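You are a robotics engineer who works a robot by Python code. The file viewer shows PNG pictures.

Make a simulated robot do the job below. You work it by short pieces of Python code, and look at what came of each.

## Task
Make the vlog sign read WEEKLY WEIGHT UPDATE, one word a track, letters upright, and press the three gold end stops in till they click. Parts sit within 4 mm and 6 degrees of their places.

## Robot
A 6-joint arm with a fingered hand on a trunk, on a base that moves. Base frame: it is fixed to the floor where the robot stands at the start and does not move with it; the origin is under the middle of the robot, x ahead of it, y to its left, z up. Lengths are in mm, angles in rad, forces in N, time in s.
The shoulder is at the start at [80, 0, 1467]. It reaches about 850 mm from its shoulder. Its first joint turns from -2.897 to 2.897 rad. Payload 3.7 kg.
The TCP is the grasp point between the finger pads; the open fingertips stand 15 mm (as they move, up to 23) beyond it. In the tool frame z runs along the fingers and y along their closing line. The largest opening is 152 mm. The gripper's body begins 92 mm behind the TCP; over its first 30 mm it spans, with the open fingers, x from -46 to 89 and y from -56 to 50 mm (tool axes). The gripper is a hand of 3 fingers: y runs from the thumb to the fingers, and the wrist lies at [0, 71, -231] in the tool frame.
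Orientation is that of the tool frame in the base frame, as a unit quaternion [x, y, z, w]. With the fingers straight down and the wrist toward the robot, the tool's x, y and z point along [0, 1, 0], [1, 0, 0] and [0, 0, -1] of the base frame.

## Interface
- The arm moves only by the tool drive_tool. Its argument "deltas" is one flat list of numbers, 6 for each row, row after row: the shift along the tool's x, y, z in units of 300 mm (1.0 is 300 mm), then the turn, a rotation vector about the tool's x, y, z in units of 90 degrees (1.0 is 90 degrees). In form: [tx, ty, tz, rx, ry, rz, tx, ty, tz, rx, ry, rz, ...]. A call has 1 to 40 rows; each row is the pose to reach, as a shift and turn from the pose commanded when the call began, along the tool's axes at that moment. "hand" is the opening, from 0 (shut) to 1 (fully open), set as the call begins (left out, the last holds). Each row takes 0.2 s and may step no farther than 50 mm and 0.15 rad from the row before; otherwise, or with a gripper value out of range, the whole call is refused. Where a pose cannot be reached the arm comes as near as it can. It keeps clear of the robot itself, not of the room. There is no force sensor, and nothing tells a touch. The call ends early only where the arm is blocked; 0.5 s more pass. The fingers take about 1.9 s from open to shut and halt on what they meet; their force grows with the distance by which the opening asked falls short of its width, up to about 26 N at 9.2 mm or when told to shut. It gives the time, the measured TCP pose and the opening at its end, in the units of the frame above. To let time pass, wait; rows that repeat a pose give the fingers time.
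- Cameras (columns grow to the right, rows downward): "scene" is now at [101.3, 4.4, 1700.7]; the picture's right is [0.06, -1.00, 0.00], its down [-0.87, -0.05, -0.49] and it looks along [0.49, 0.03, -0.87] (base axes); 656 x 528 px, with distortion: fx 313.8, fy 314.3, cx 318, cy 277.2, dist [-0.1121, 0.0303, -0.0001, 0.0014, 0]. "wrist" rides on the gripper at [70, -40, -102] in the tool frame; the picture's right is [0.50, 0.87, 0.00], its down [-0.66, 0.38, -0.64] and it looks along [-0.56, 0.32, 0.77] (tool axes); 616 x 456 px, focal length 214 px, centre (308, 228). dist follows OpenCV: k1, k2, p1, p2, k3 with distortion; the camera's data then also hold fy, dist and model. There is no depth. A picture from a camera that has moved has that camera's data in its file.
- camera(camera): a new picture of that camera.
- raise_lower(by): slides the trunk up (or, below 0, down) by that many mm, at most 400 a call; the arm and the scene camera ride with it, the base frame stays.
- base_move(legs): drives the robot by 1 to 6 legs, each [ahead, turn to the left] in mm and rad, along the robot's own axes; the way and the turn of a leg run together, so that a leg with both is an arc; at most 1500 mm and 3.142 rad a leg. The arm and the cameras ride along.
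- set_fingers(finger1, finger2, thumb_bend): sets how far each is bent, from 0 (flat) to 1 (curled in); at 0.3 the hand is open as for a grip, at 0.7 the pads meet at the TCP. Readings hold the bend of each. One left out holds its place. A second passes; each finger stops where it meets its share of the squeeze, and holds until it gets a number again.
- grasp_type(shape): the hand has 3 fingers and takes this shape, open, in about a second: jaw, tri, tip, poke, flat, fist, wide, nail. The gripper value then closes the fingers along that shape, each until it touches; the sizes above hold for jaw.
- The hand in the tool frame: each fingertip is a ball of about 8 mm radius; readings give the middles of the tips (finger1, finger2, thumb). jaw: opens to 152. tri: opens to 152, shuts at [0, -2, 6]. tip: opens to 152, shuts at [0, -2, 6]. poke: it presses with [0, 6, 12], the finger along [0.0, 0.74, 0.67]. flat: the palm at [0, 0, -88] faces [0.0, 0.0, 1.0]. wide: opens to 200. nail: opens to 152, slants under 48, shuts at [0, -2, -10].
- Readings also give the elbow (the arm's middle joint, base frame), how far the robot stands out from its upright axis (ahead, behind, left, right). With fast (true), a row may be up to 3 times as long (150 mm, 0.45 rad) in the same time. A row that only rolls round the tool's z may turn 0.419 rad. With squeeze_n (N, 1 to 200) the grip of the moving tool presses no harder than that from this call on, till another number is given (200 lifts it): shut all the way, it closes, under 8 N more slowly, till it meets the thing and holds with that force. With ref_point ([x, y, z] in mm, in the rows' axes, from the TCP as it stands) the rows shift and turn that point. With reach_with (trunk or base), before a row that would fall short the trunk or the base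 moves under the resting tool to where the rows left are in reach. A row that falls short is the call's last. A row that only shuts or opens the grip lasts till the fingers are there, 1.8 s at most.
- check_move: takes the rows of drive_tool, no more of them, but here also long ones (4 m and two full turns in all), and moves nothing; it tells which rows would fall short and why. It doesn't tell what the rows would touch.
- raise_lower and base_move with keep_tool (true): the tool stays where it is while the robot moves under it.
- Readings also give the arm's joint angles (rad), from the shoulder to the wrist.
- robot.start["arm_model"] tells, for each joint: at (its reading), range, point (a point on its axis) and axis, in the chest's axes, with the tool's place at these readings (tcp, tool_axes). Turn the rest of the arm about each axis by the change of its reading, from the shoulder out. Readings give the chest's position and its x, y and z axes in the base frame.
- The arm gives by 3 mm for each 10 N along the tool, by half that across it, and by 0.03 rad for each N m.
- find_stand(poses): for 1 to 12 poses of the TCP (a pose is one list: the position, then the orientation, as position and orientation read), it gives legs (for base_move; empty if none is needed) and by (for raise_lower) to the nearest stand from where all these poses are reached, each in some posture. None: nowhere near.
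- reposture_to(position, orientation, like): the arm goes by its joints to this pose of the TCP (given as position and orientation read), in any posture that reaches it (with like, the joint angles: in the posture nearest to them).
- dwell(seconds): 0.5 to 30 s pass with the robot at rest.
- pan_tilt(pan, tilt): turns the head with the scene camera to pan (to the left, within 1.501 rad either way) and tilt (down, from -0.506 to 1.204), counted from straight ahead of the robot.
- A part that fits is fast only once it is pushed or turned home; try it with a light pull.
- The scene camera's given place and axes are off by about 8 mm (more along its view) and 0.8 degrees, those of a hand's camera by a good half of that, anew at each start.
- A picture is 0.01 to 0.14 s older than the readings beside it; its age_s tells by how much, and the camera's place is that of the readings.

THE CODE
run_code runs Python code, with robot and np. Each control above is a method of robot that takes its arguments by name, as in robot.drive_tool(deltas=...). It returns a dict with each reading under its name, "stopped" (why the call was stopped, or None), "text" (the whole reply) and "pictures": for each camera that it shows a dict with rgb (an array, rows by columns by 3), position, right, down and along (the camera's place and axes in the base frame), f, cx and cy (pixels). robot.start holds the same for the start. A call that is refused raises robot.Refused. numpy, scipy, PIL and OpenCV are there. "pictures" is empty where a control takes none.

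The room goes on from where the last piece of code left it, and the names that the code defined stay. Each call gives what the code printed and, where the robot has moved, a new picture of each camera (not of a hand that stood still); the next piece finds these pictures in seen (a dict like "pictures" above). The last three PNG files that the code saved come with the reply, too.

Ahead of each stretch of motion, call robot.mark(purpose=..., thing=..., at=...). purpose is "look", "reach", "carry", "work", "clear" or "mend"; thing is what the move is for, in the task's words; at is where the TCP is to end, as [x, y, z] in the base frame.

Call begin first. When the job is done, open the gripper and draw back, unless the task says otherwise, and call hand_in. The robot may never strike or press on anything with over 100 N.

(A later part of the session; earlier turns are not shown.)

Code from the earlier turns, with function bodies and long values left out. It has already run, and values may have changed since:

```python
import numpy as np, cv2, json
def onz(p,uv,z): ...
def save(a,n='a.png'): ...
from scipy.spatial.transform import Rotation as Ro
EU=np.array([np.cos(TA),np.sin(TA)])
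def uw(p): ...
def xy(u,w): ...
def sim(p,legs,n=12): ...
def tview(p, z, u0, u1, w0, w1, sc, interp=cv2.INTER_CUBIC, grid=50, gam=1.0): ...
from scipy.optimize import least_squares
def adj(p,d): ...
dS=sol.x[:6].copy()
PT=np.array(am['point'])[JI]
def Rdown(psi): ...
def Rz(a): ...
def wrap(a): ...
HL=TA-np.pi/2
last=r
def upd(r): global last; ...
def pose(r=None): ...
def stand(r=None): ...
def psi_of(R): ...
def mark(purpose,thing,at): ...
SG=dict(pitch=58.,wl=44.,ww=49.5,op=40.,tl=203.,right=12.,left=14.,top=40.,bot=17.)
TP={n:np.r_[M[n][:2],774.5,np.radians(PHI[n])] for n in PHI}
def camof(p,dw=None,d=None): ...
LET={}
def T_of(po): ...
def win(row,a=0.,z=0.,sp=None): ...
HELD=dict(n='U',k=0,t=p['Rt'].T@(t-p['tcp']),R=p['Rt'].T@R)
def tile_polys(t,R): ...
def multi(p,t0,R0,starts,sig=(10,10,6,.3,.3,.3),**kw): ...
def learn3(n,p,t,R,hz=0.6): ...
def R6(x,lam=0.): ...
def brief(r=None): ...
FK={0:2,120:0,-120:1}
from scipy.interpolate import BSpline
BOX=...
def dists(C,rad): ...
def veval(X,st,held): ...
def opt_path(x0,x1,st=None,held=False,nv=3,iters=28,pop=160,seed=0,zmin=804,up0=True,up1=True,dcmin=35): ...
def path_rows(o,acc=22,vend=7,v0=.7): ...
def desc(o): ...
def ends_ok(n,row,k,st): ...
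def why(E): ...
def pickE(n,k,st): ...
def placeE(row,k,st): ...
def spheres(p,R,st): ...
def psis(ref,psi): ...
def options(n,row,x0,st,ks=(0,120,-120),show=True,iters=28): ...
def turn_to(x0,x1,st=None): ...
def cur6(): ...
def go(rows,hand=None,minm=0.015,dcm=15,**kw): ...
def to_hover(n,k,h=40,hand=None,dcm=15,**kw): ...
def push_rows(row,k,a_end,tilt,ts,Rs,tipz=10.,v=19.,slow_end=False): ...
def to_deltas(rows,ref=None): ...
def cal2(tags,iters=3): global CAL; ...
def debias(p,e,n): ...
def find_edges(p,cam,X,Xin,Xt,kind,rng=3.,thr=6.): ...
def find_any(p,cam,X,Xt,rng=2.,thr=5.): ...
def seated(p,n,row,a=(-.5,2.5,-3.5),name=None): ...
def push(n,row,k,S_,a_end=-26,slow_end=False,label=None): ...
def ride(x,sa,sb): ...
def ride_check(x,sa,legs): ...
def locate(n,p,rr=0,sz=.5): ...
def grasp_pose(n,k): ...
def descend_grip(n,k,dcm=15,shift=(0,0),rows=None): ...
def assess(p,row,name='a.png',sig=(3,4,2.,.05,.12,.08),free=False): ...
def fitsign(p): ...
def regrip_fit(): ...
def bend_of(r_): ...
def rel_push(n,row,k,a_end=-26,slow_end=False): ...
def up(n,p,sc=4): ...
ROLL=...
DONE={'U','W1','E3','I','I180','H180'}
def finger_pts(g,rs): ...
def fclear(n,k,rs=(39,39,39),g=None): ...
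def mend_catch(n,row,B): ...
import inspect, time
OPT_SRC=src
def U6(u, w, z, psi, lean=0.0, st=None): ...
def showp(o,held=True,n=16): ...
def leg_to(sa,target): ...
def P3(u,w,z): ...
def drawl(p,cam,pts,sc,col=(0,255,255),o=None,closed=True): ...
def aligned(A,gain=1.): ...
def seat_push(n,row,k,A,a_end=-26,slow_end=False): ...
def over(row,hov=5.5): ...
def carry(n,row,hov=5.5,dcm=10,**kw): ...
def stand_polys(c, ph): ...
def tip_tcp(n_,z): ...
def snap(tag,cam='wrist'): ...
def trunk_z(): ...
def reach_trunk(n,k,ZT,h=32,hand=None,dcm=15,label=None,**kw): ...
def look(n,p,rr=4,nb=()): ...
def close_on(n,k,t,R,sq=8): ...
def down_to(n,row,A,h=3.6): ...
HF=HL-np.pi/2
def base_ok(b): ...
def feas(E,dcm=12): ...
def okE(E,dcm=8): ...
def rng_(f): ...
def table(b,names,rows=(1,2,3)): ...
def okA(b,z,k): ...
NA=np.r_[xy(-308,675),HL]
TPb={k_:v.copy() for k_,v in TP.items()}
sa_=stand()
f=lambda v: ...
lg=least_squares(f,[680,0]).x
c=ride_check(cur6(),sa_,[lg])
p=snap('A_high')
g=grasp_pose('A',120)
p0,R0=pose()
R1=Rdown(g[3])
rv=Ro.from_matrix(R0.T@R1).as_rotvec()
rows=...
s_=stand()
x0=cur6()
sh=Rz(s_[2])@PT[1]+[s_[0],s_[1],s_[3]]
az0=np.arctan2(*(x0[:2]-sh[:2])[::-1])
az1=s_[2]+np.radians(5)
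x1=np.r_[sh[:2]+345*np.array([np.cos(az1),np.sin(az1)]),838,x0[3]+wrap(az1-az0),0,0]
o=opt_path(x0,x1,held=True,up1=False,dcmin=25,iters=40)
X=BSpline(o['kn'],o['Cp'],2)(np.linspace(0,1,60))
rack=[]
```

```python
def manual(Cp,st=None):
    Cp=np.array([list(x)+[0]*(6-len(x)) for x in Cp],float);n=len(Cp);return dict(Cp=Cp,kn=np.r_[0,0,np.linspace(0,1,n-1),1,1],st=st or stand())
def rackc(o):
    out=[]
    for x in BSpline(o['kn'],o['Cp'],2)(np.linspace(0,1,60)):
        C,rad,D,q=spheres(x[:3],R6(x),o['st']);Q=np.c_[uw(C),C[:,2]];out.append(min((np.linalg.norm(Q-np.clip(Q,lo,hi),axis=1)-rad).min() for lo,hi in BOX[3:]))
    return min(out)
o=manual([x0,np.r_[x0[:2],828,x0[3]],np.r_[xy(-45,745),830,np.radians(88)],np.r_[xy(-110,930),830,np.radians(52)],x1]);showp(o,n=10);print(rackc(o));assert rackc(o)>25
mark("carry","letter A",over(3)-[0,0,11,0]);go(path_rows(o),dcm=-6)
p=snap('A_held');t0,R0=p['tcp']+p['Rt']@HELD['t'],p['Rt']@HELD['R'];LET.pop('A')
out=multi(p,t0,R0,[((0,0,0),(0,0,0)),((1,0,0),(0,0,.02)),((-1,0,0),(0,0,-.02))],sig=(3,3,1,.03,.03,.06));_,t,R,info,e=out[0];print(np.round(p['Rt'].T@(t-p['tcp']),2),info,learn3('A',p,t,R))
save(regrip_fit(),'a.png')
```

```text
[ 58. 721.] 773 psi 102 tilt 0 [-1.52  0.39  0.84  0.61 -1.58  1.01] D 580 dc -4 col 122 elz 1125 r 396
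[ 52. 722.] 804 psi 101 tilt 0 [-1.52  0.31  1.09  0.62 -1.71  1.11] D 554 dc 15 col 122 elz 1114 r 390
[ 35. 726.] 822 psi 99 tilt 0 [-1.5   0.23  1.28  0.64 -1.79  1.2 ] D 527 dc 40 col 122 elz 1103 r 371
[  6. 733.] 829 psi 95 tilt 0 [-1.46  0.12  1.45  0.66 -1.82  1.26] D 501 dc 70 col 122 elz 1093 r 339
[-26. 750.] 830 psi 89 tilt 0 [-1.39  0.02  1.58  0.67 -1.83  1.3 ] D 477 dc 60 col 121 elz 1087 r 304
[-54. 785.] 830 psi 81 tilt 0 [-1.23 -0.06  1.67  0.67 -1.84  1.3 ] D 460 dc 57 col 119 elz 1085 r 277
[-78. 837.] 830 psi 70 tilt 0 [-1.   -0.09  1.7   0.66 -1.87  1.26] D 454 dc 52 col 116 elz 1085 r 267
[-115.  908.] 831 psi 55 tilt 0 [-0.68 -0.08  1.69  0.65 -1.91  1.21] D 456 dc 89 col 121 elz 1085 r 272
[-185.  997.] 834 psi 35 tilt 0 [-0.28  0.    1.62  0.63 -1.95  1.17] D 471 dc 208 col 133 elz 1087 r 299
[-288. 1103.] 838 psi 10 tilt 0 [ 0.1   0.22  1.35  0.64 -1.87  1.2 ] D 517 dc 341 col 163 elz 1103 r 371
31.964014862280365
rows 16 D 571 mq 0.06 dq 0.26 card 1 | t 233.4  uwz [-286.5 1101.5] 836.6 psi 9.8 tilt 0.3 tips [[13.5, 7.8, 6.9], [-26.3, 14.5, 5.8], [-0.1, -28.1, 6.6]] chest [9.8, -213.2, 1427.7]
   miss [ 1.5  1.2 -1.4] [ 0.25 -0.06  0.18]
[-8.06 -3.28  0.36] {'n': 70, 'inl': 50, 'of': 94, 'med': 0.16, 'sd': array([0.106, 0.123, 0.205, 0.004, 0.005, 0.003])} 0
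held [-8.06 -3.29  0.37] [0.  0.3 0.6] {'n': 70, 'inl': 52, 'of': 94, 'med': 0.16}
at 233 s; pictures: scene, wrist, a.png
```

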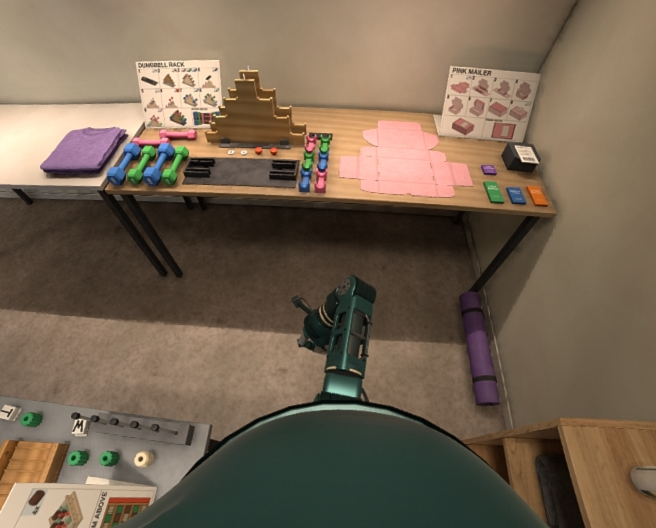

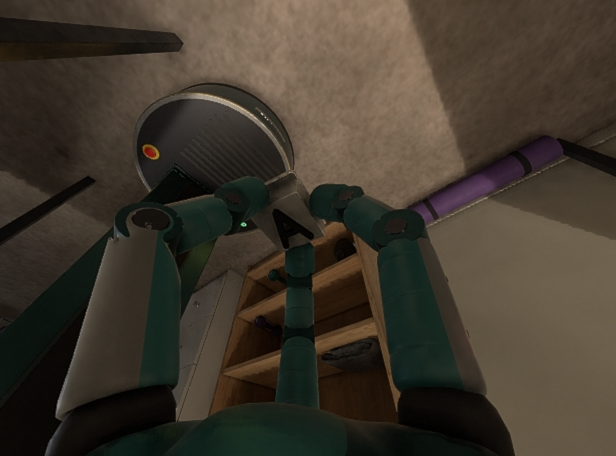

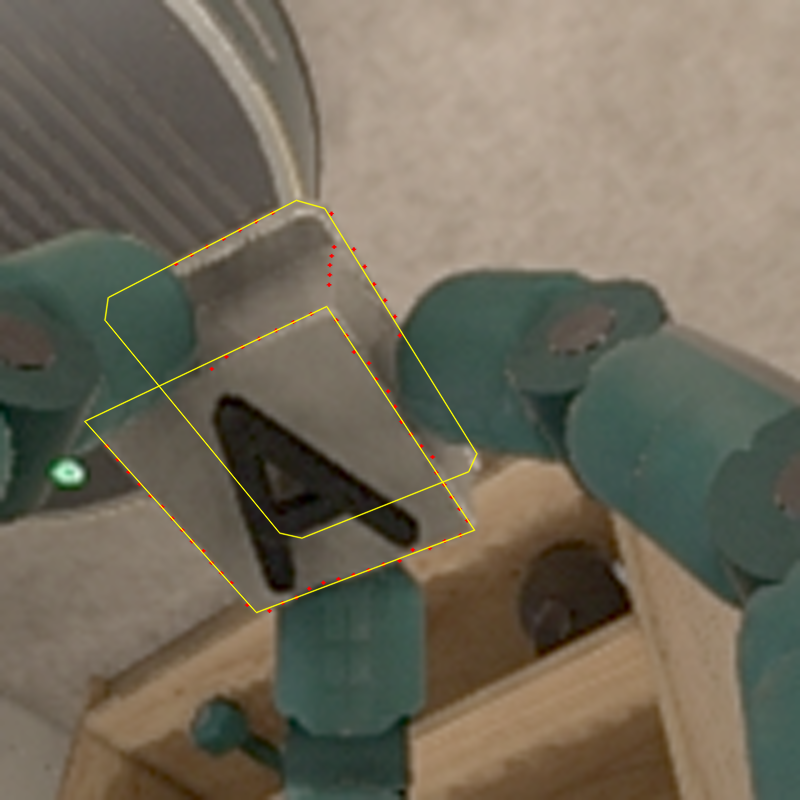

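```python
LET.pop('A',None)
FS=np.r_[xy(768,452),HF]
sa_=stand();u0,w0=uw(sa_);dh=wrap(sa_[2]-HL)
R_=365.;legs=[[842-w0,-dh],[R_*np.pi/2,np.pi/2],[737-(u0+R_),0.],[R_*np.pi/2,np.pi/2]]
path=sim(sa_[:3],legs,10);print(np.round(uw(path[9::10])),min(base_ok(a)[0] for a in path))
x=cur6();hp=np.array([uw(ride(x,sa_,[*a,sa_[3]])) for a in path]);print(hp.max(0).round())
ride_check(x,sa_,legs)
upd(robot.base_move(legs=[[float(a),float(b)] for a,b in legs]));brief();print(last['stopped'],np.round(uw(stand())),wrap(stand()[2]-HL-np.pi))
save(regrip_fit(),'a.png')
```

```text
[[-311.  842.]
 [  54. 1207.]
 [ 736. 1207.]
 [1101.  842.]] 350.16530590730974
[1274. 1380.]
ride: obstacle/leg/column clearance [296.  60. 201.] end base [1101.  842.] 3.142 hand [1070.  419.]
t 246.2  uwz [1089.4  448.5] 836.6 psi -171.2 tilt 0.3 tips [[13.5, 7.8, 6.9], [-26.3, 14.5, 5.8], [-0.1, -28.1, 6.6]] chest [1365.4, -664.7, 1427.4]
None [1106.  870.] -0.030259119425721792
held [-7.16 -2.67 -0.29] [ 2.8  0.5 -1.4] {'n': 64, 'inl': 53, 'of': 94, 'med': 0.15}
at 246 s; pictures: scene, wrist, a.png
```

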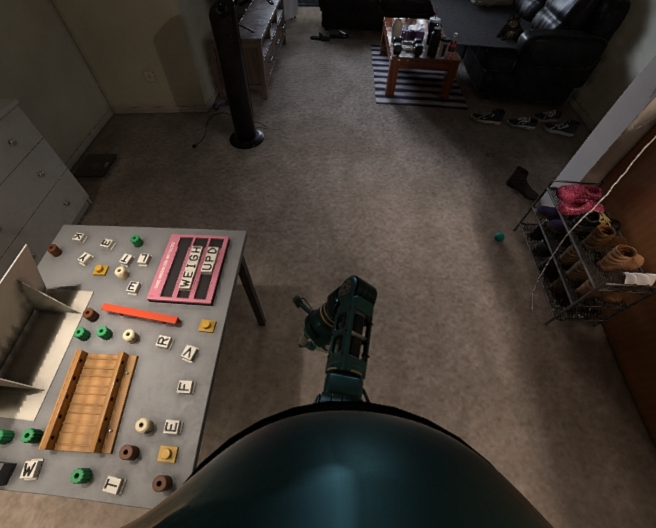

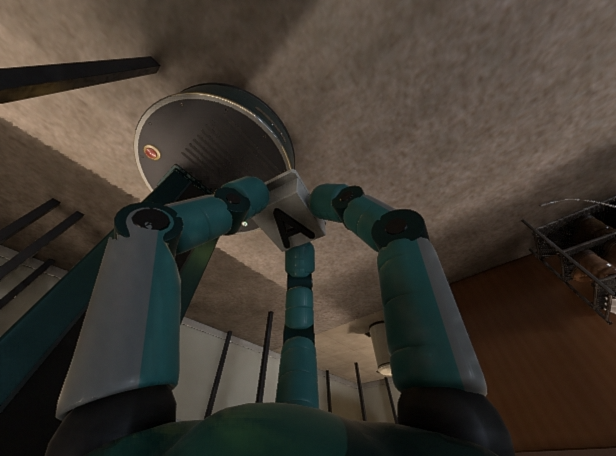

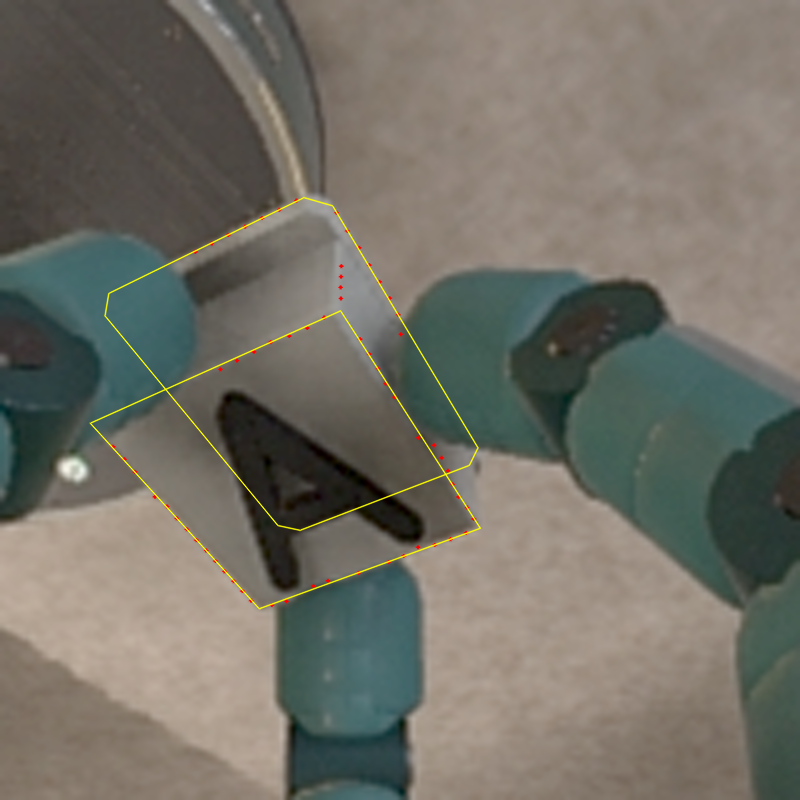

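```python
S=snap('sc','scene');cs=adj(S,dS);SF=S
def mapview(S,u0,u1,w0,w1,sc,z=772.5):
    cs=adj(S,dS);im=tview(cs,z,u0,u1,w0,w1,sc,grid=100,gam=.7)
    f=lambda X:np.c_[(w1-uw(X)[:,1])*sc,(uw(X)[:,0]-u0)*sc]
    for n,po in TP.items():
        if n in DONE: continue
        t,R=T_of(po);P_=tile_polys(t,R)[0] if n[:2]!='st' else t+np.c_[11*np.cos(np.linspace(0,6.28,12)),11*np.sin(np.linspace(0,6.28,12)),np.zeros(12)]
        cv2.polylines(im,[(f(P_)*16).astype(np.int32)],True,(255,0,0),1,cv2.LINE_AA,4)
    for r in (1,2,3): cv2.polylines(im,[(f(np.array([win(r,22.2)+d*25*np.r_[EU,0] for d in (1,-1)]+[win(r,-226)+d*21*np.r_[EU,0] for d in (-1,1)]))*16).astype(np.int32)],True,(0,255,0),1,cv2.LINE_AA,4)
    for r_ in ROLL: cv2.circle(im,(int((w1-r_[1])*sc),int((r_[0]-u0)*sc)),int(17.5*sc),(0,0,255),1)
    return im
save(mapview(S,0,800,-20,900,1.7),'a.png')
```

```text
at 246 s; pictures: a.png
```

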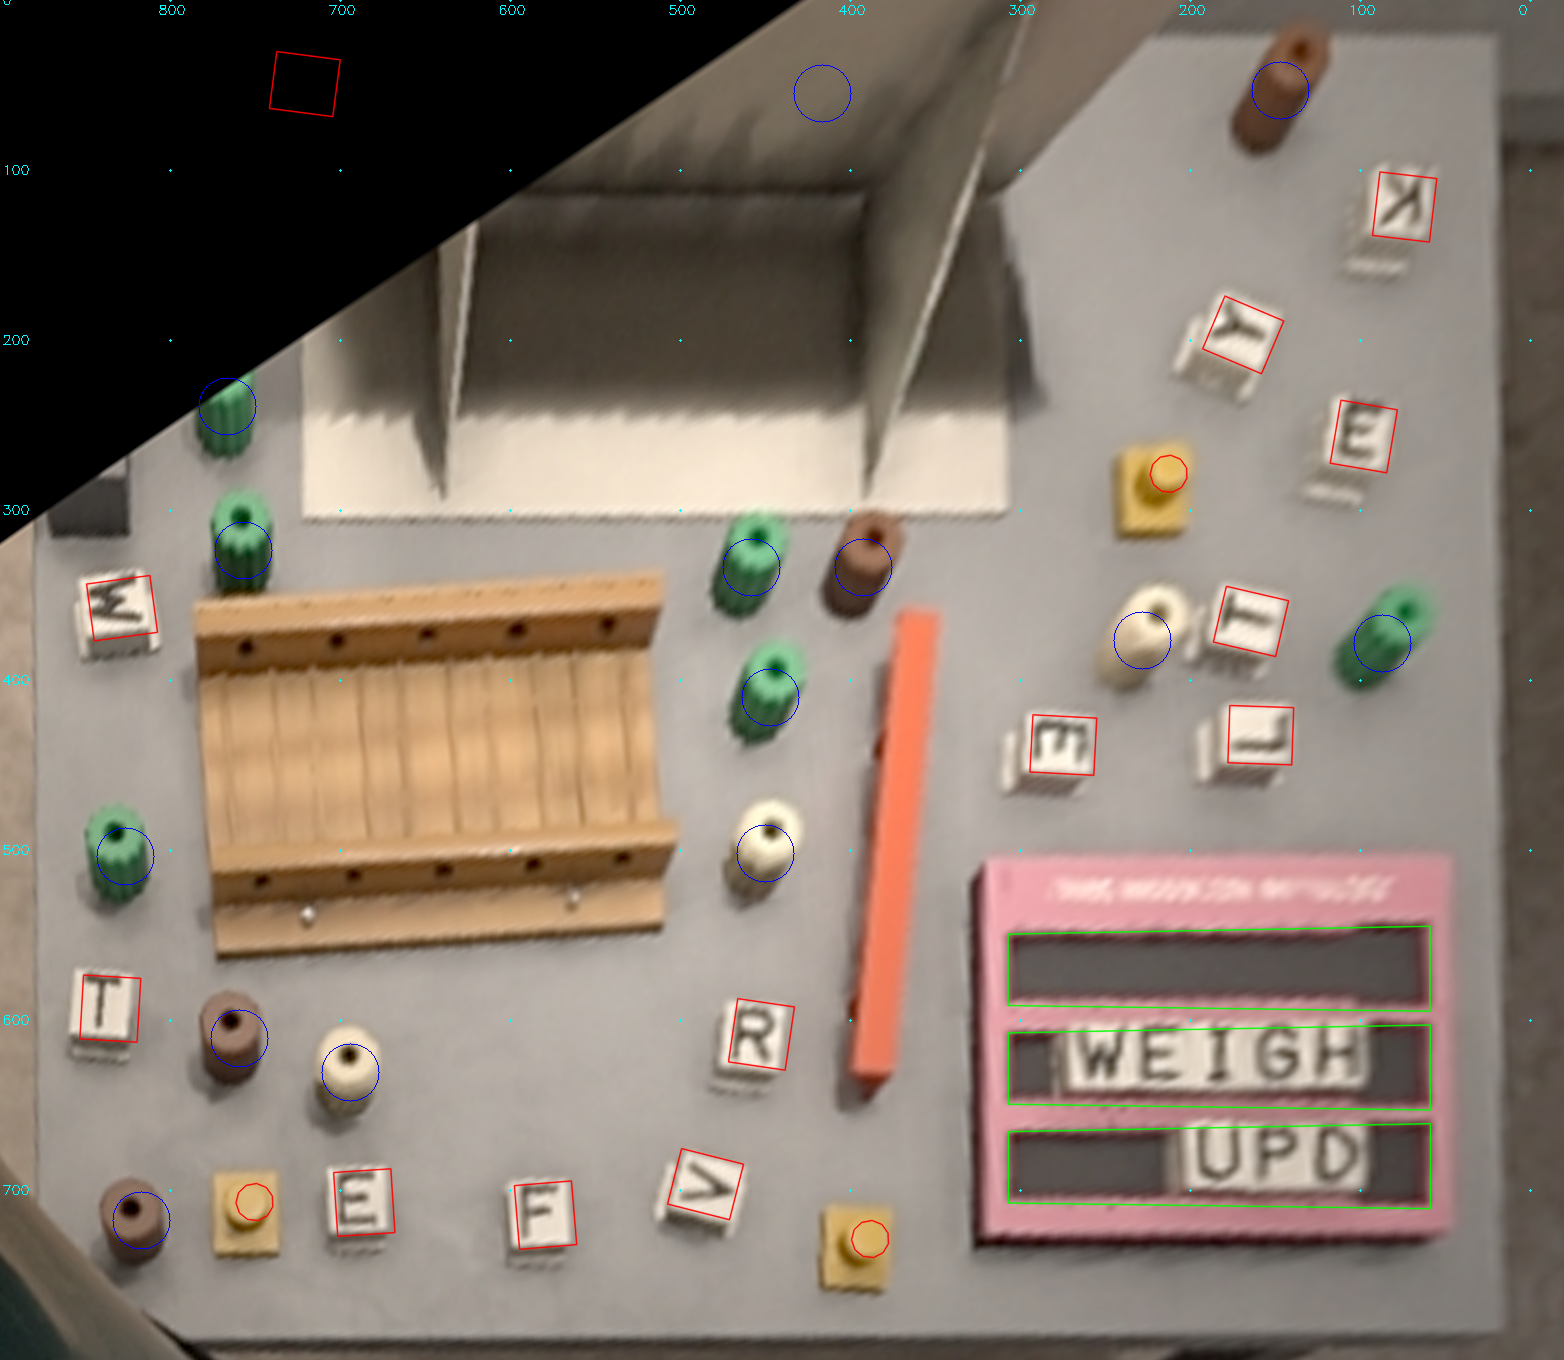

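```python
sa_=stand();R2=230.
def legs_F(v): return [[v[0],0.],[R2*v[1],v[1]],[v[2],0.]]
f=lambda v:(lambda e:np.r_[e[:2]-FS[:2],300*wrap(e[2]-FS[2])])(sim(sa_[:3],legs_F(v),20)[-1])
r_=least_squares(f,[190,1.6,100]);legs=legs_F(r_.x);print(np.round(legs,2),r_.fun.round(2))
xe=np.r_[over(3),0,0];xe[2]=818;xs=ride(xe,[*FS,sa_[3]],sa_);x0=cur6();xs=turn_to(x0,xs);E=veval(np.array([xs]),sa_,True);print(np.round(uw(xs)),np.degrees([x0[3],xs[3]]),np.round(E['q'],2),E['D'],E['mq'])
print(np.min([base_ok(a) for a in sim(sa_[:3],legs,10)],0))
hp=np.array([uw(ride(xs,sa_,[*a,sa_[3]])) for a in sim(sa_[:3],legs,4)]);print(hp.round().tolist())
o=opt_path(x0,xs,held=True,up0=False,up1=False);print(desc(o))
```

```text
[[181.5    0.  ]
 [368.24   1.6 ]
 [113.78   0.  ]] [0. 0. 0.]
[1489.  798.] [-171.23987909 -249.56733207] [[ 1.7   0.42  0.97  0.53 -1.85  0.89]] [567.31434823] [0.16122676]
[369.93899192  47.81566928]
[[1490.0, 752.0], [1492.0, 707.0], [1493.0, 661.0], [1495.0, 616.0], [1420.0, 382.0], [1261.0, 195.0], [1041.0, 85.0], [796.0, 70.0], [767.0, 70.0], [739.0, 70.0], [710.0, 70.0], [682.0, 70.0]]
T 12 pen 0.0 card 510 col 104 mq 0.06 D 567 tilt 7
at 246 s; pictures: none, as the robot has not moved
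```

```python
rk=np.round(uw(np.array([onz(cs,a,0.)[0] for a in ([545,322],[514,232],[532,310],[498,237])])));print(rk)
assert rk[:3,0].min()>1750
mark("carry","letter A",over(3)-[0,0,11,0]);go(path_rows(o))
upd(robot.base_move(legs=[[float(a),float(b)] for a,b in legs]));brief();print(last['stopped'],np.round(uw(stand())),wrap(stand()[2]-HF))
p=snap('A_high');A=assess(p,3,name='b.png')
```

```text
[[2401.  -59.]
 [2392. -755.]
 [2340. -136.]
 [2258. -698.]]
rows 15 D 567 mq 0.06 dq 0.18 card 521 | t 249.6  uwz [1488.3  797.2] 818.3 psi 110.5 tilt 0.1 tips [[13.5, 7.8, 6.9], [-26.3, 14.5, 5.8], [-0.1, -28.1, 6.6]] chest [1365.7, -664.9, 1427.4]
   miss [-0.7  0.4  0.3] [0.11 0.02 0.07]
t 256.4  uwz [696.8  65. ] 818.9 psi -158.7 tilt 0.1 tips [[13.5, 7.8, 6.9], [-25.4, 14.9, 6.4], [-0.1, -28.1, 6.6]] chest [1118.3, -186.7, 1428.7]
None [775. 447.] -0.019000042528288574
  sign shift [-0.14 -1.77  0.85] [-0.03  0.22 -0.01] 183 0.08 | in tool [-6.75 -2.74  0.94] {'n': 64, 'inl': 52, 'of': 94, 'med': 0.08}
  tile bottom rel window (a,b,z) [  7.83 -10.25  23.24] rot [0.8 3.  0.7]
at 256 s; pictures: scene, wrist, b.png
```

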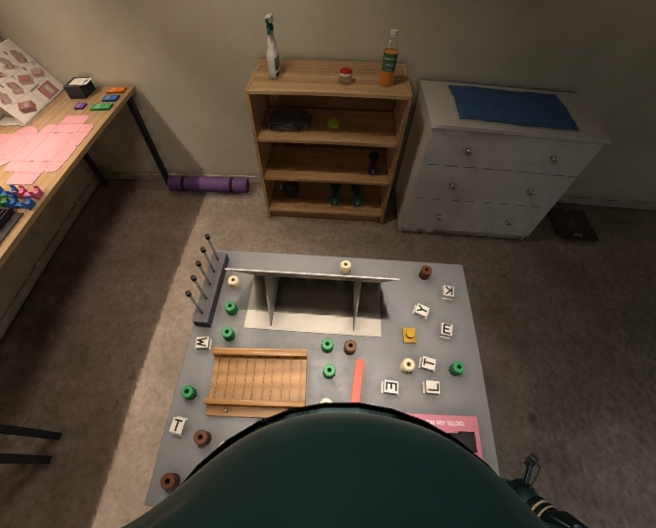

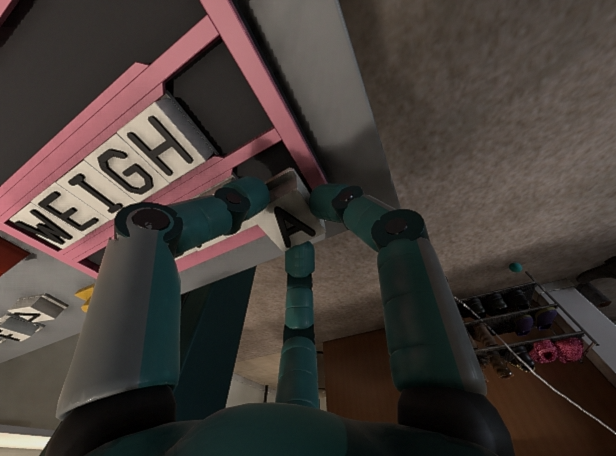

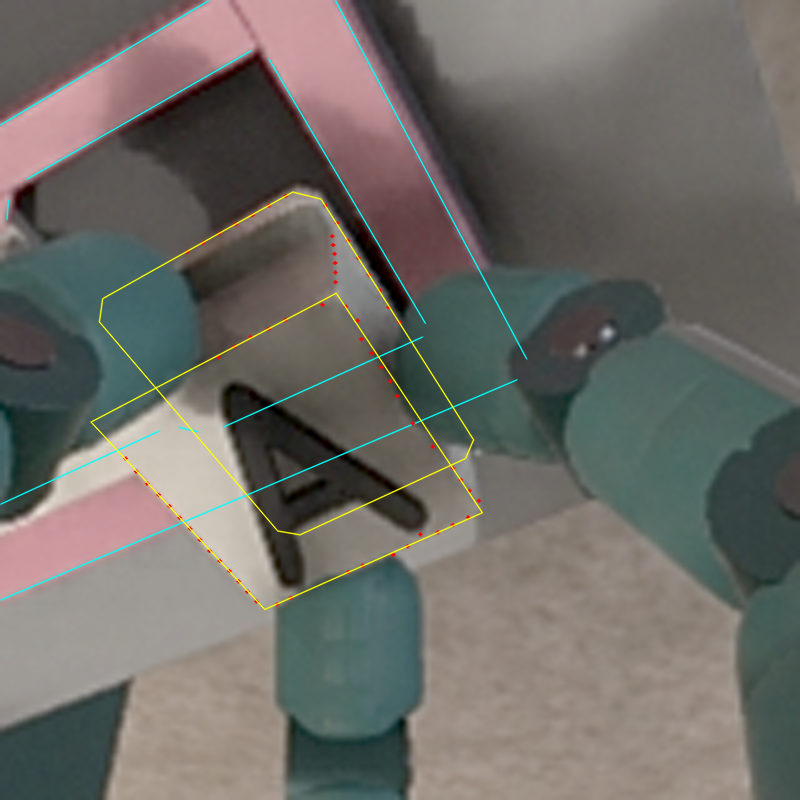

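```python
nl=learn3('A',p,A['t'],A['R']);print(nl)
if nl<15: LET.pop('A')
A=down_to('A',3,A,h=4);Pp=seat_push('A',3,120,A)
```

```text
38
rows 4 D 576 mq 0.18 dq 0.03 card 392 | t 257.4  uwz [684.6  71.1] 799.5 psi -158.7 tilt 0.2 tips [[13.5, 7.8, 6.9], [-25.4, 14.9, 6.4], [-0.1, -28.1, 6.6]] chest [1116.0, -186.5, 1429.1]
   miss [-1.4 -0.1 -0.2] [-0.06 -0.09  0.  ]
  sign shift [-0.21 -1.12  0.67] [-0.1   0.19 -0.02] 149 0.07 | in tool [-6.97 -2.68  1.23] {'n': 105, 'inl': 92, 'of': 132, 'med': 0.06}
  tile bottom rel window (a,b,z) [1.68 1.   3.64] rot [0.6 3.  0.8]
rows 3 D 582 mq 0.25 dq 0.04 card 396 | t 258.3  uwz [684.5  71.8] 790.1 psi -159.5 tilt 0.0 tips [[13.5, 7.8, 6.9], [-25.4, 14.9, 6.4], [-0.1, -28.1, 6.6]] chest [1116.3, -186.6, 1429.1]
   miss [-0.6 -0.8  0. ] [0.16 0.03 0.04]
  sign shift [ 0.18 -0.11  0.61] [-0.06  0.15 -0.02] 123 0.08 | in tool [-6.83 -2.78  1.08] {'n': 97, 'inl': 84, 'of': 132, 'med': 0.07}
  tile bottom rel window (a,b,z) [ 0.9   0.37 -5.54] rot [0.5 2.6 0.1]
  expected depth -5.8
t 259.7  uwz [684.4  72.1] 790.3 psi -159.5 tilt 0.0 tips [[34.1, 19.0, 6.4], [-33.8, 20.2, 5.6], [-0.4, -38.8, 5.6]] chest [1116.2, -186.7, 1429.1]
  seat A top [-0.54  0.61 11.79] rot [ 0.1 -0.7  1. ] {'n': 113, 'inl': 100, 'of': 132, 'med': 0.15}
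push yaw -15 rows 6 D 610 mq 0.18 dq 0.40 card 370 | Traceback (most recent call last):
  File "code95", line 17, in seat_push
    DONE.add(n);return rel_push(n,row,k,a_end,slow_end)
                       ~~~~~~~~^^^^^^^^^^^^^^^^^^^^^^^^
  File "code70", line 20, in rel_push
    Pp=push(n,row,k,S,a_end,slow_end);save(np.hstack([S['o'][:680],Pp['o']]),'c.png');assert Pp['ok'],'push'
  File "code64", line 16, in push
    mark("work",label or "letter "+n[0],r1[-1]);go(r1)
                                                ~~^^^^
  File "code55", line 14, in go
    assert D.max()<606 and mq>minm and dq<.5 and dc>dcm and t.startswith('every row'),t
           ^^^^^^^^^^^^^^^^^^^^^^^^^^^^^^^^^^^^^^^^^^^^^^^^^^^^^^^^^^^^^^^^^^^^^^^^^^
AssertionError: every row is in reach
fingertips at the last pose, as now bent (base frame): [[1096.0, 172.0, 785.0], [1104.0, 107.0, 800.0], [1042.0, 135.0, 796.0]]
at 260 s; pictures: scene, wrist, b.png, c.png
```

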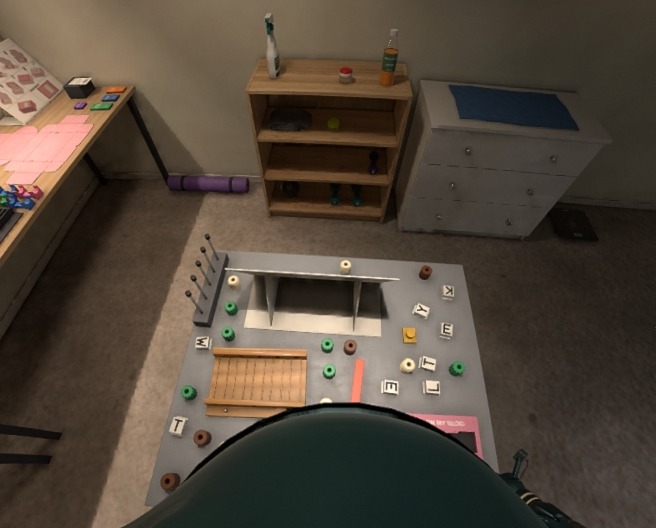

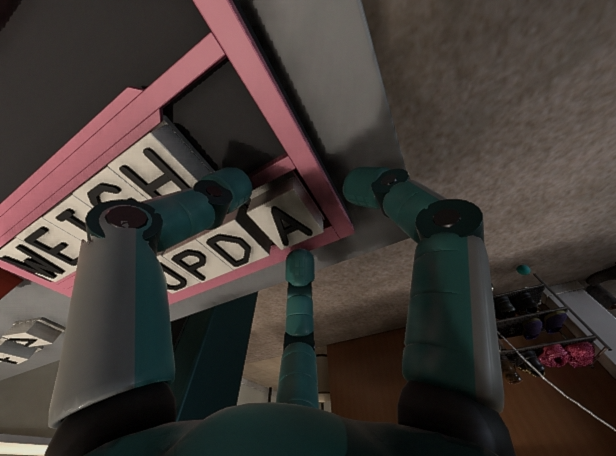

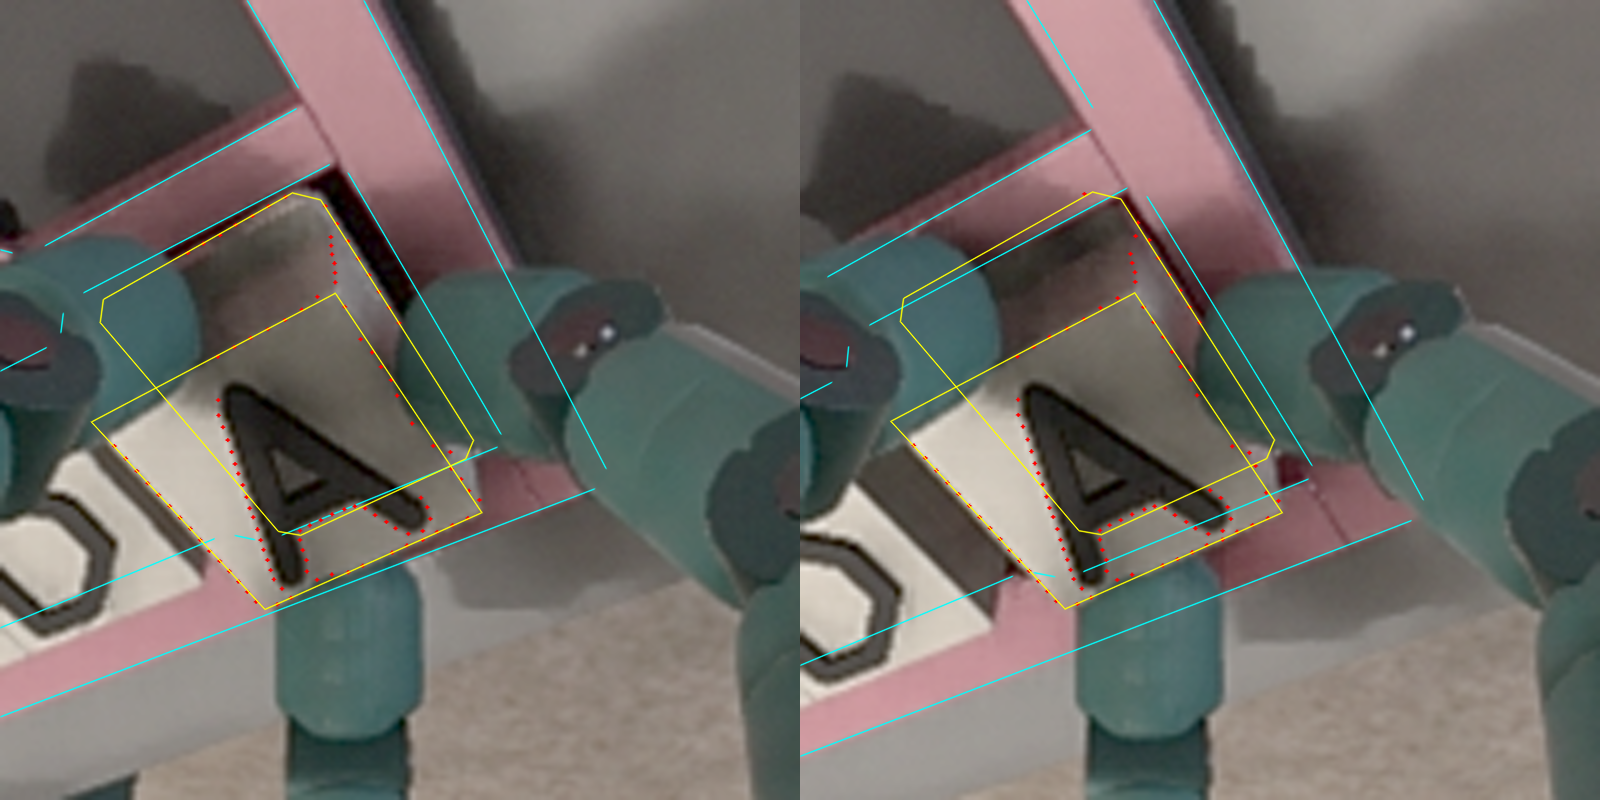

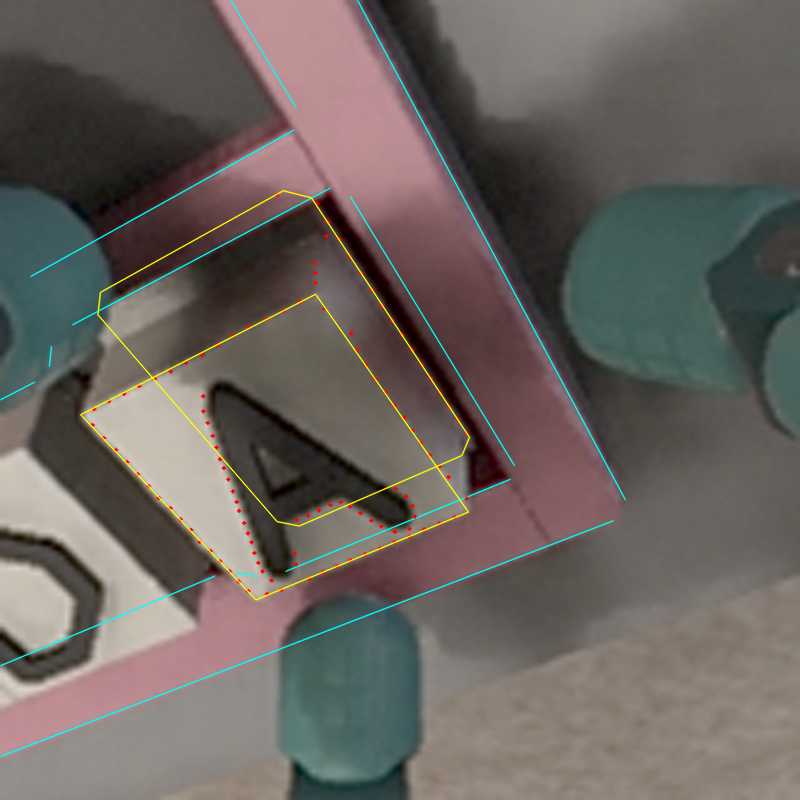

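```python
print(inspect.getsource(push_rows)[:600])
def push_rows(row,k,a_end,tilt,ts,Rs,tipz=9.6,v=19.,slow_end=False):
    p,R=pose();tips=np.array(last['fingertips']);tip=tips[FK[k]];wc=ts+Rs@[0,(2-row)*SG['pitch'],0];s0=Rs.T@(p+R@tip-wc);psi=psi_of(R);a1=a_end+8
    tail=[a1+6,a1+2.5,a1] if slow_end else [a1+3,a1]
    n=max(1,int(np.ceil((s0[0]-21-tail[0])/v)));aa=np.r_[s0[0]-3,s0[0]-11,np.linspace(s0[0]-21,tail[0],n+1),tail[1:]];best=None
    for t2 in (1.,.76):
      for dy in (0,5,-5,10,-10,15,-15):
        W=[]
        for i,a in enumerate(aa):
            g=([.35,.75,1,1] if t2==1 else [.2,.5,.76,.93])[i] if i<4 else 1;gy=min(1,(i+1)/(3 if abs(dy)<11 else 4))
            tv=Rs[:,1]*tilt*g;x=np.r_[0,0,0,psi+np.radians(dy)*gy,tv[0],tv[1]]
            lead=58*np.sin(tilt*g);z=max(tipz,(17 if i==0 else 20.2)-lead) if i<2 else tipz
            x[:3]=wc+Rs@[a,s0[1]*(1-min(1,(i+1)/2)),z]-R6(x)@tip;W.append(x)
        E=veval(np.array(W),stand(),False);sc_=min(E['mq'].min(),.04)-max(0,E['D'].max()-599)*.01
        if best is None or sc_>best[0]+.003: best=(sc_,W,dy,t2,E['D'].max(),E['mq'].min())
    W=best[1];print('push',np.round(best[2:],2),end=' ')
    PUSHW[:]=[[np.round(Rs.T@(x[:3]+R6(x)@t_-wc),1).tolist() for t_ in tips] for x in W]
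    return np.array([np.r_[x[:3],Ro.from_matrix(R6(x)).as_rotvec()] for x in W]),W[-1]
PUSHW=[]
S_=seated(snap('A_rel'),'A',3);r1,e_=push_rows(3,120,-26,np.radians(14),S_['ts'],S_['Rs']);print();[print(x) for x in PUSHW]
```

```text
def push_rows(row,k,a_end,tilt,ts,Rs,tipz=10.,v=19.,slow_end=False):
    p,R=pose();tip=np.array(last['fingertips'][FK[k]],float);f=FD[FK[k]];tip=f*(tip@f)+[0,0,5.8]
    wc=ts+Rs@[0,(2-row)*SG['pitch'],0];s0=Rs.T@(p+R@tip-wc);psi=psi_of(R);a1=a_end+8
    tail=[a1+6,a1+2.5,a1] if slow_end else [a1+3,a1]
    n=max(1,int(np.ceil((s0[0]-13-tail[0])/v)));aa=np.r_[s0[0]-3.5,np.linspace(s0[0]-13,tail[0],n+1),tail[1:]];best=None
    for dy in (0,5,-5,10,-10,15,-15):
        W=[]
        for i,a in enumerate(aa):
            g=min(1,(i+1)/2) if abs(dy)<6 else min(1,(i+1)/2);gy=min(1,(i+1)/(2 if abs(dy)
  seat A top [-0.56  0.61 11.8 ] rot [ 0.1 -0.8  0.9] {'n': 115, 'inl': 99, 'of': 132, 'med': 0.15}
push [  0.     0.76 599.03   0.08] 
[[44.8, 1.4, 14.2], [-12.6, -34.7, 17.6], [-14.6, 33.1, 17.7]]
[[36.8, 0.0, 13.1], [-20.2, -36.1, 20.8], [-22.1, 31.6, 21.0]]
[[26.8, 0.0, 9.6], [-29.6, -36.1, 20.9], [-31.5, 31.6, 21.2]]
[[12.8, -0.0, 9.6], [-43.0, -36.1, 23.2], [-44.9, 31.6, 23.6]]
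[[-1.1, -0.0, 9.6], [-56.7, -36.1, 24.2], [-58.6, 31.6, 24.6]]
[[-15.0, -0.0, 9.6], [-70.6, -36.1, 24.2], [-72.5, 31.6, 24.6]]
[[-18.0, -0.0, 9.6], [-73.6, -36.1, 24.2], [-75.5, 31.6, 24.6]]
at 260 s; pictures: none, as the robot has not moved
```

```python
src=inspect.getsource(push_rows).replace("tip=tips[FK[k]];","f=FD[FK[k]];tip=f*(tips[FK[k]]@f)+[0,0,5.8];");exec(src)
Pp=push('A',3,120,S_);save(Pp['o'],'c.png');assert Pp['ok']
for n in ('T2','E4'):
    for k in (120,-120): E=pickE(n,k,stand());print(n,k,why(E),E['D'].round(),E['mq'].round(2),np.round(E['q'][0],2))
for k in (120,-120): E=placeE(3,k,stand());print(k,why(E),E['D'].round(),E['mq'].round(2),np.round(E['q'][0],2))
print(fclear('T2',-120,(39,22,39)))
```

```text
push [  0.     0.76 599.29   0.08] rows 7 D 599 mq 0.08 dq 0.13 card 364 | t 261.5  uwz [688.3 134.2] 800.2 psi -160.2 tilt 14.0 tips [[34.2, 19.6, 6.0], [-33.8, 20.2, 5.6], [-0.4, -38.8, 5.6]] chest [1116.3, -186.5, 1429.1]
   miss [ 1.7  0.7 -0.2] [ 0.01 -0.02  0.08]
  pushed A [-42.08   0.56  11.04] [-0.9 -1.5  0. ] {'n': 107, 'inl': 83, 'of': 132, 'med': 0.21}
T2 120 # [553. 524.] [0.99 0.86] [-1.49  0.22  1.1  -0.69 -1.01 -1.85]
T2 -120 # [569. 542.] [0.76 0.63] [-1.16  0.31  0.95  0.74 -1.24  1.48]
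E4 120 # [473. 439.] [0.73 0.62] [-1.95 -0.23  1.6  -0.71 -1.27 -1.62]
E4 -120 # [474. 440.] [0.73 0.62] [-1.35 -0.23  1.6   0.71 -1.28  1.61]
120 # [572. 582. 579.] [0.24 0.3  0.09] [ 1.68  0.41  0.92  0.55 -1.77  0.9 ]
-120 # [574. 583. 580.] [0.23 0.29 0.08] [ 1.39  0.42  0.91 -0.53 -1.78 -0.88]
[(np.float64(23.8), 'roller504,826'), (np.float64(8.1), 'roller611,759'), (np.float64(62.9), 'roller718,817')]
at 262 s; pictures: scene, wrist, c.png
```

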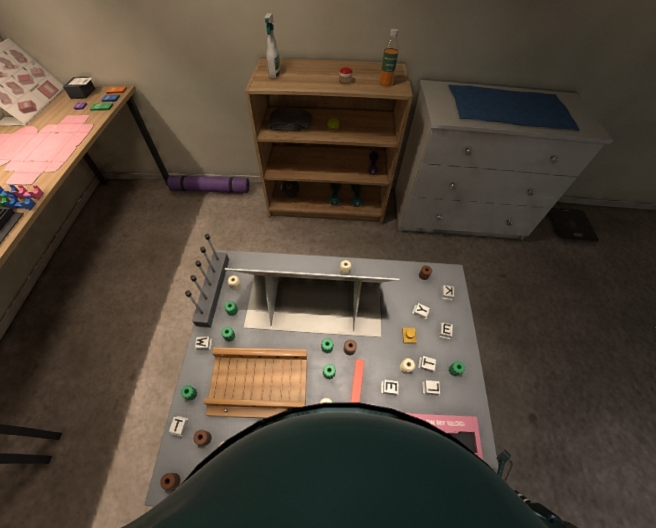

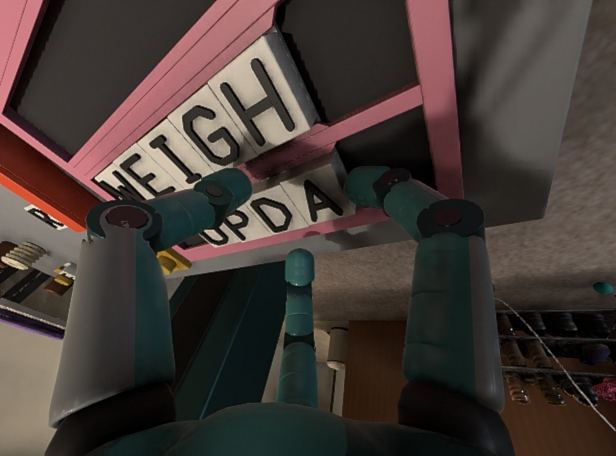

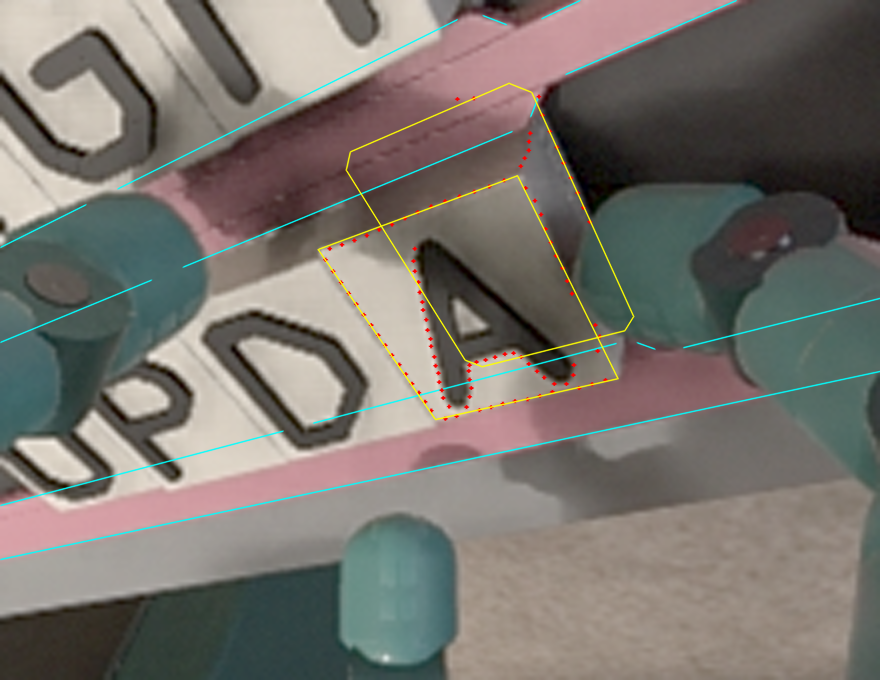

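```python
exec(inspect.getsource(veval).replace("[-94,105]","[-62,105]"))
def to_hover(n,k,h=40,hand=None,dcm=15,label=None,init=None,**kw):
    g=grasp_pose(n,k);x0=cur6();g=turn_to(x0,g+[0,0,h,0]);o=best_path(x0,g,False,**kw);assert o['pen']<8
    mark("reach",label or "letter "+n[0],g-[0,0,h,0]);go(path_rows(o),hand,dcm=dcm);return snap(n+'_hover')
def best_path(x0,x1,held,st=None,**kw):
    st=st or stand();x0,x1=[np.array(list(x)+[0]*(6-len(x)),float) for x in (x0,x1)]
    sh=Rz(st[2])@PT[1]+[st[0],st[1],st[3]];pol=lambda x:(np.hypot(*(x[:2]-sh[:2])),wrap(np.arctan2(*(x[:2]-sh[:2])[::-1])-st[2]))
    (r0,a0),(r1,a1)=pol(x0),pol(x1);out=[]
    if abs(a1-a0)<1.9: out.append(opt_path(x0,x1,st,held=held,**kw))
    if not out or out[0]['pen']>2:
        for rm,ln in ((.8,.25),(.65,.4)):
            init=[]
            for f in (.14,.38,.62,.86):
                b=4*f*(1-f);r=(r0+(r1-r0)*f)*(1-(1-rm)*b);a=st[2]+a0+(a1-a0)*f;u,w=uw(sh[:2]+r*np.array([np.cos(a),np.sin(a)]))
                init.append(U6(u,w,max(835,x0[2]+(x1[2]-x0[2])*f),x0[3]+(x1[3]-x0[3])*f,ln*b,st))
            out.append(opt_path(x0,x1,st,held=held,nv=4,iters=45,init=init,sds=.7,**kw))
            if out[-1]['pen']<1: break
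    o=min(out,key=lambda o:o['cost']);print(desc(o),'turn',round(np.degrees(x1[3]-x0[3])));return o
def carry(n,row,hov=5.5,dcm=10,**kw):
    x0=cur6();g=turn_to(x0,over(row,hov));o=best_path(x0,g,True,**kw);HELD['o']=o;assert o['pen']<10
    mark("carry","letter "+n[0],g-[0,0,11,0]);go(path_rows(o,vend=6),dcm=dcm);p=snap(n+'_over');return assess(p,row,name='b.png')
TP['T2'][:2]=xy(591.5,837)
p=to_hover('T2',-120,h=42);info=look('T2',p,5)
```

```text
T 20 pen 10.8 card 37 col 25 mq 0.02 D 580 tilt 14 turn 115
Traceback (most recent call last):
  File "code138", line 23, in <module>
    p=to_hover('T2',-120,h=42);info=look('T2',p,5)
  File "code138", line 3, in to_hover
    g=grasp_pose(n,k);x0=cur6();g=turn_to(x0,g+[0,0,h,0]);o=best_path(x0,g,False,**kw);assert o['pen']<8
                                                                                              ^^^^^^^^^^
AssertionError
at 262 s; pictures: none, as the robot has not moved
```

```python
x0=cur6();g=np.r_[turn_to(x0,grasp_pose('T2',-120)+[0,0,42,0]),0,0];st=stand();res_=[]
for seed,(rm,ln,zz) in enumerate(((.8,.3,835),(.7,.35,835),(.9,.3,880))):
    sh=Rz(st[2])@PT[1]+[st[0],st[1],st[3]];pol=lambda x:(np.hypot(*(x[:2]-sh[:2])),wrap(np.arctan2(*(x[:2]-sh[:2])[::-1])-st[2]));(r0,a0),(r1,a1)=pol(x0),pol(g);init=[]
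    for f in (.1,.3,.5,.7,.9):
        b=4*f*(1-f);r=(r0+(r1-r0)*f)*(1-(1-rm)*b);a=st[2]+a0+(a1-a0)*f;u,w=uw(sh[:2]+r*np.array([np.cos(a),np.sin(a)]));init.append(U6(u,w,zz,x0[3]+(g[3]-x0[3])*f,ln*b,st))
    o=opt_path(x0,g,st,nv=5,iters=60,init=init,sds=.6,seed=seed);res_.append(o);print('%.0f'%o['cost'],desc(o))
o=min(res_,key=lambda o:o['cost']);showp(o,False)
```

```text
47 T 20 pen 11.7 card 35 col 25 mq 0.02 D 580 tilt 14
47 T 20 pen 11.2 card 35 col 25 mq 0.02 D 580 tilt 14
46 T 19 pen 11.7 card 37 col 25 mq 0.02 D 580 tilt 14
[688. 134.] 800 psi -159 tilt 14 [ 1.69  0.41  0.84  0.53 -1.92  0.97] D 580 dc 366 col 74 elz 1130 r 406
[686. 131.] 819 psi -161 tilt 12 [ 1.68  0.35  1.03  0.55 -1.99  1.06] D 560 dc 370 col 73 elz 1121 r 401
[679. 120.] 825 psi -165 tilt 8 [ 1.64  0.27  1.21  0.55 -1.93  1.16] D 537 dc 353 col 75 elz 1110 r 384
[665. 119.] 824 psi -168 tilt 7 [ 1.58  0.18  1.38  0.53 -1.83  1.23] D 513 dc 327 col 81 elz 1099 r 356
[640. 153.] 827 psi -162 tilt 8 [ 1.48  0.06  1.55  0.52 -1.85  1.24] D 484 dc 302 col 87 elz 1090 r 318
[605. 218.] 832 psi -150 tilt 7 [ 1.32 -0.07  1.71  0.53 -1.93  1.22] D 453 dc 251 col 85 elz 1086 r 274
[568. 292.] 835 psi -136 tilt 7 [ 1.06 -0.18  1.82  0.56 -1.96  1.27] D 430 dc 175 col 68 elz 1087 r 235
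[534. 374.] 837 psi -121 tilt 7 [ 0.69 -0.25  1.87  0.62 -1.92  1.39] D 419 dc 96 col 44 elz 1090 r 214
[518. 457.] 840 psi -107 tilt 7 [ 0.3  -0.27  1.89  0.69 -1.84  1.52] D 416 dc 39 col 27 elz 1091 r 206
[520. 538.] 844 psi -94 tilt 7 [-0.1  -0.26  1.89  0.75 -1.73  1.65] D 416 dc 37 col 28 elz 1090 r 209
[533. 614.] 846 psi -81 tilt 6 [-0.45 -0.2   1.85  0.76 -1.63  1.74] D 425 dc 40 col 51 elz 1088 r 229
[553. 683.] 846 psi -69 tilt 4 [-0.75 -0.11  1.76  0.75 -1.55  1.78] D 442 dc 41 col 79 elz 1086 r 260
[571. 742.] 842 psi -59 tilt 3 [-0.95  0.01  1.63  0.73 -1.5   1.77] D 469 dc 39 col 96 elz 1088 r 300
[583. 789.] 834 psi -51 tilt 1 [-1.07  0.13  1.45  0.71 -1.47  1.72] D 501 dc 38 col 102 elz 1095 r 341
[590. 819.] 824 psi -46 tilt 0 [-1.14  0.23  1.29  0.7  -1.43  1.65] D 527 dc 58 col 106 elz 1105 r 370
[592. 829.] 815 psi -44 tilt 0 [-1.16  0.27  1.19  0.7  -1.39  1.61] D 540 dc 67 col 107 elz 1109 r 380
at 262 s; pictures: none, as the robot has not moved
```

```python
OPT_SRC=OPT_SRC.replace("a=x0.copy();","a=x0.copy();a[4:]*=.45 if up0 else 1;").replace("clim=min(25,","clim=min(38,");exec(OPT_SRC)
p=to_hover('T2',-120,h=42);info=look('T2',p,5)
```

```text
T 20 pen 8.0 card 36 col 39 mq 0.03 D 580 tilt 14 turn 115
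rows 23 D 571 mq 0.03 dq 0.22 card 39 | t 266.5  uwz [588.9 829.4] 815.0 psi -44.1 tilt 0.2 tips [[34.2, 19.6, 6.0], [-33.8, 20.2, 5.6], [-0.4, -38.8, 5.6]] chest [1116.2, -186.7, 1429.1]
   miss [-3.   0.2  0. ] [ 0.15 -0.06 -0.1 ]
   T2 uw [587.7 836.4] yaw 73.5 z 772.7 moved [-3.6  1.3] -2.5 49 73 0.28
at 267 s; pictures: scene, wrist, a.png
```

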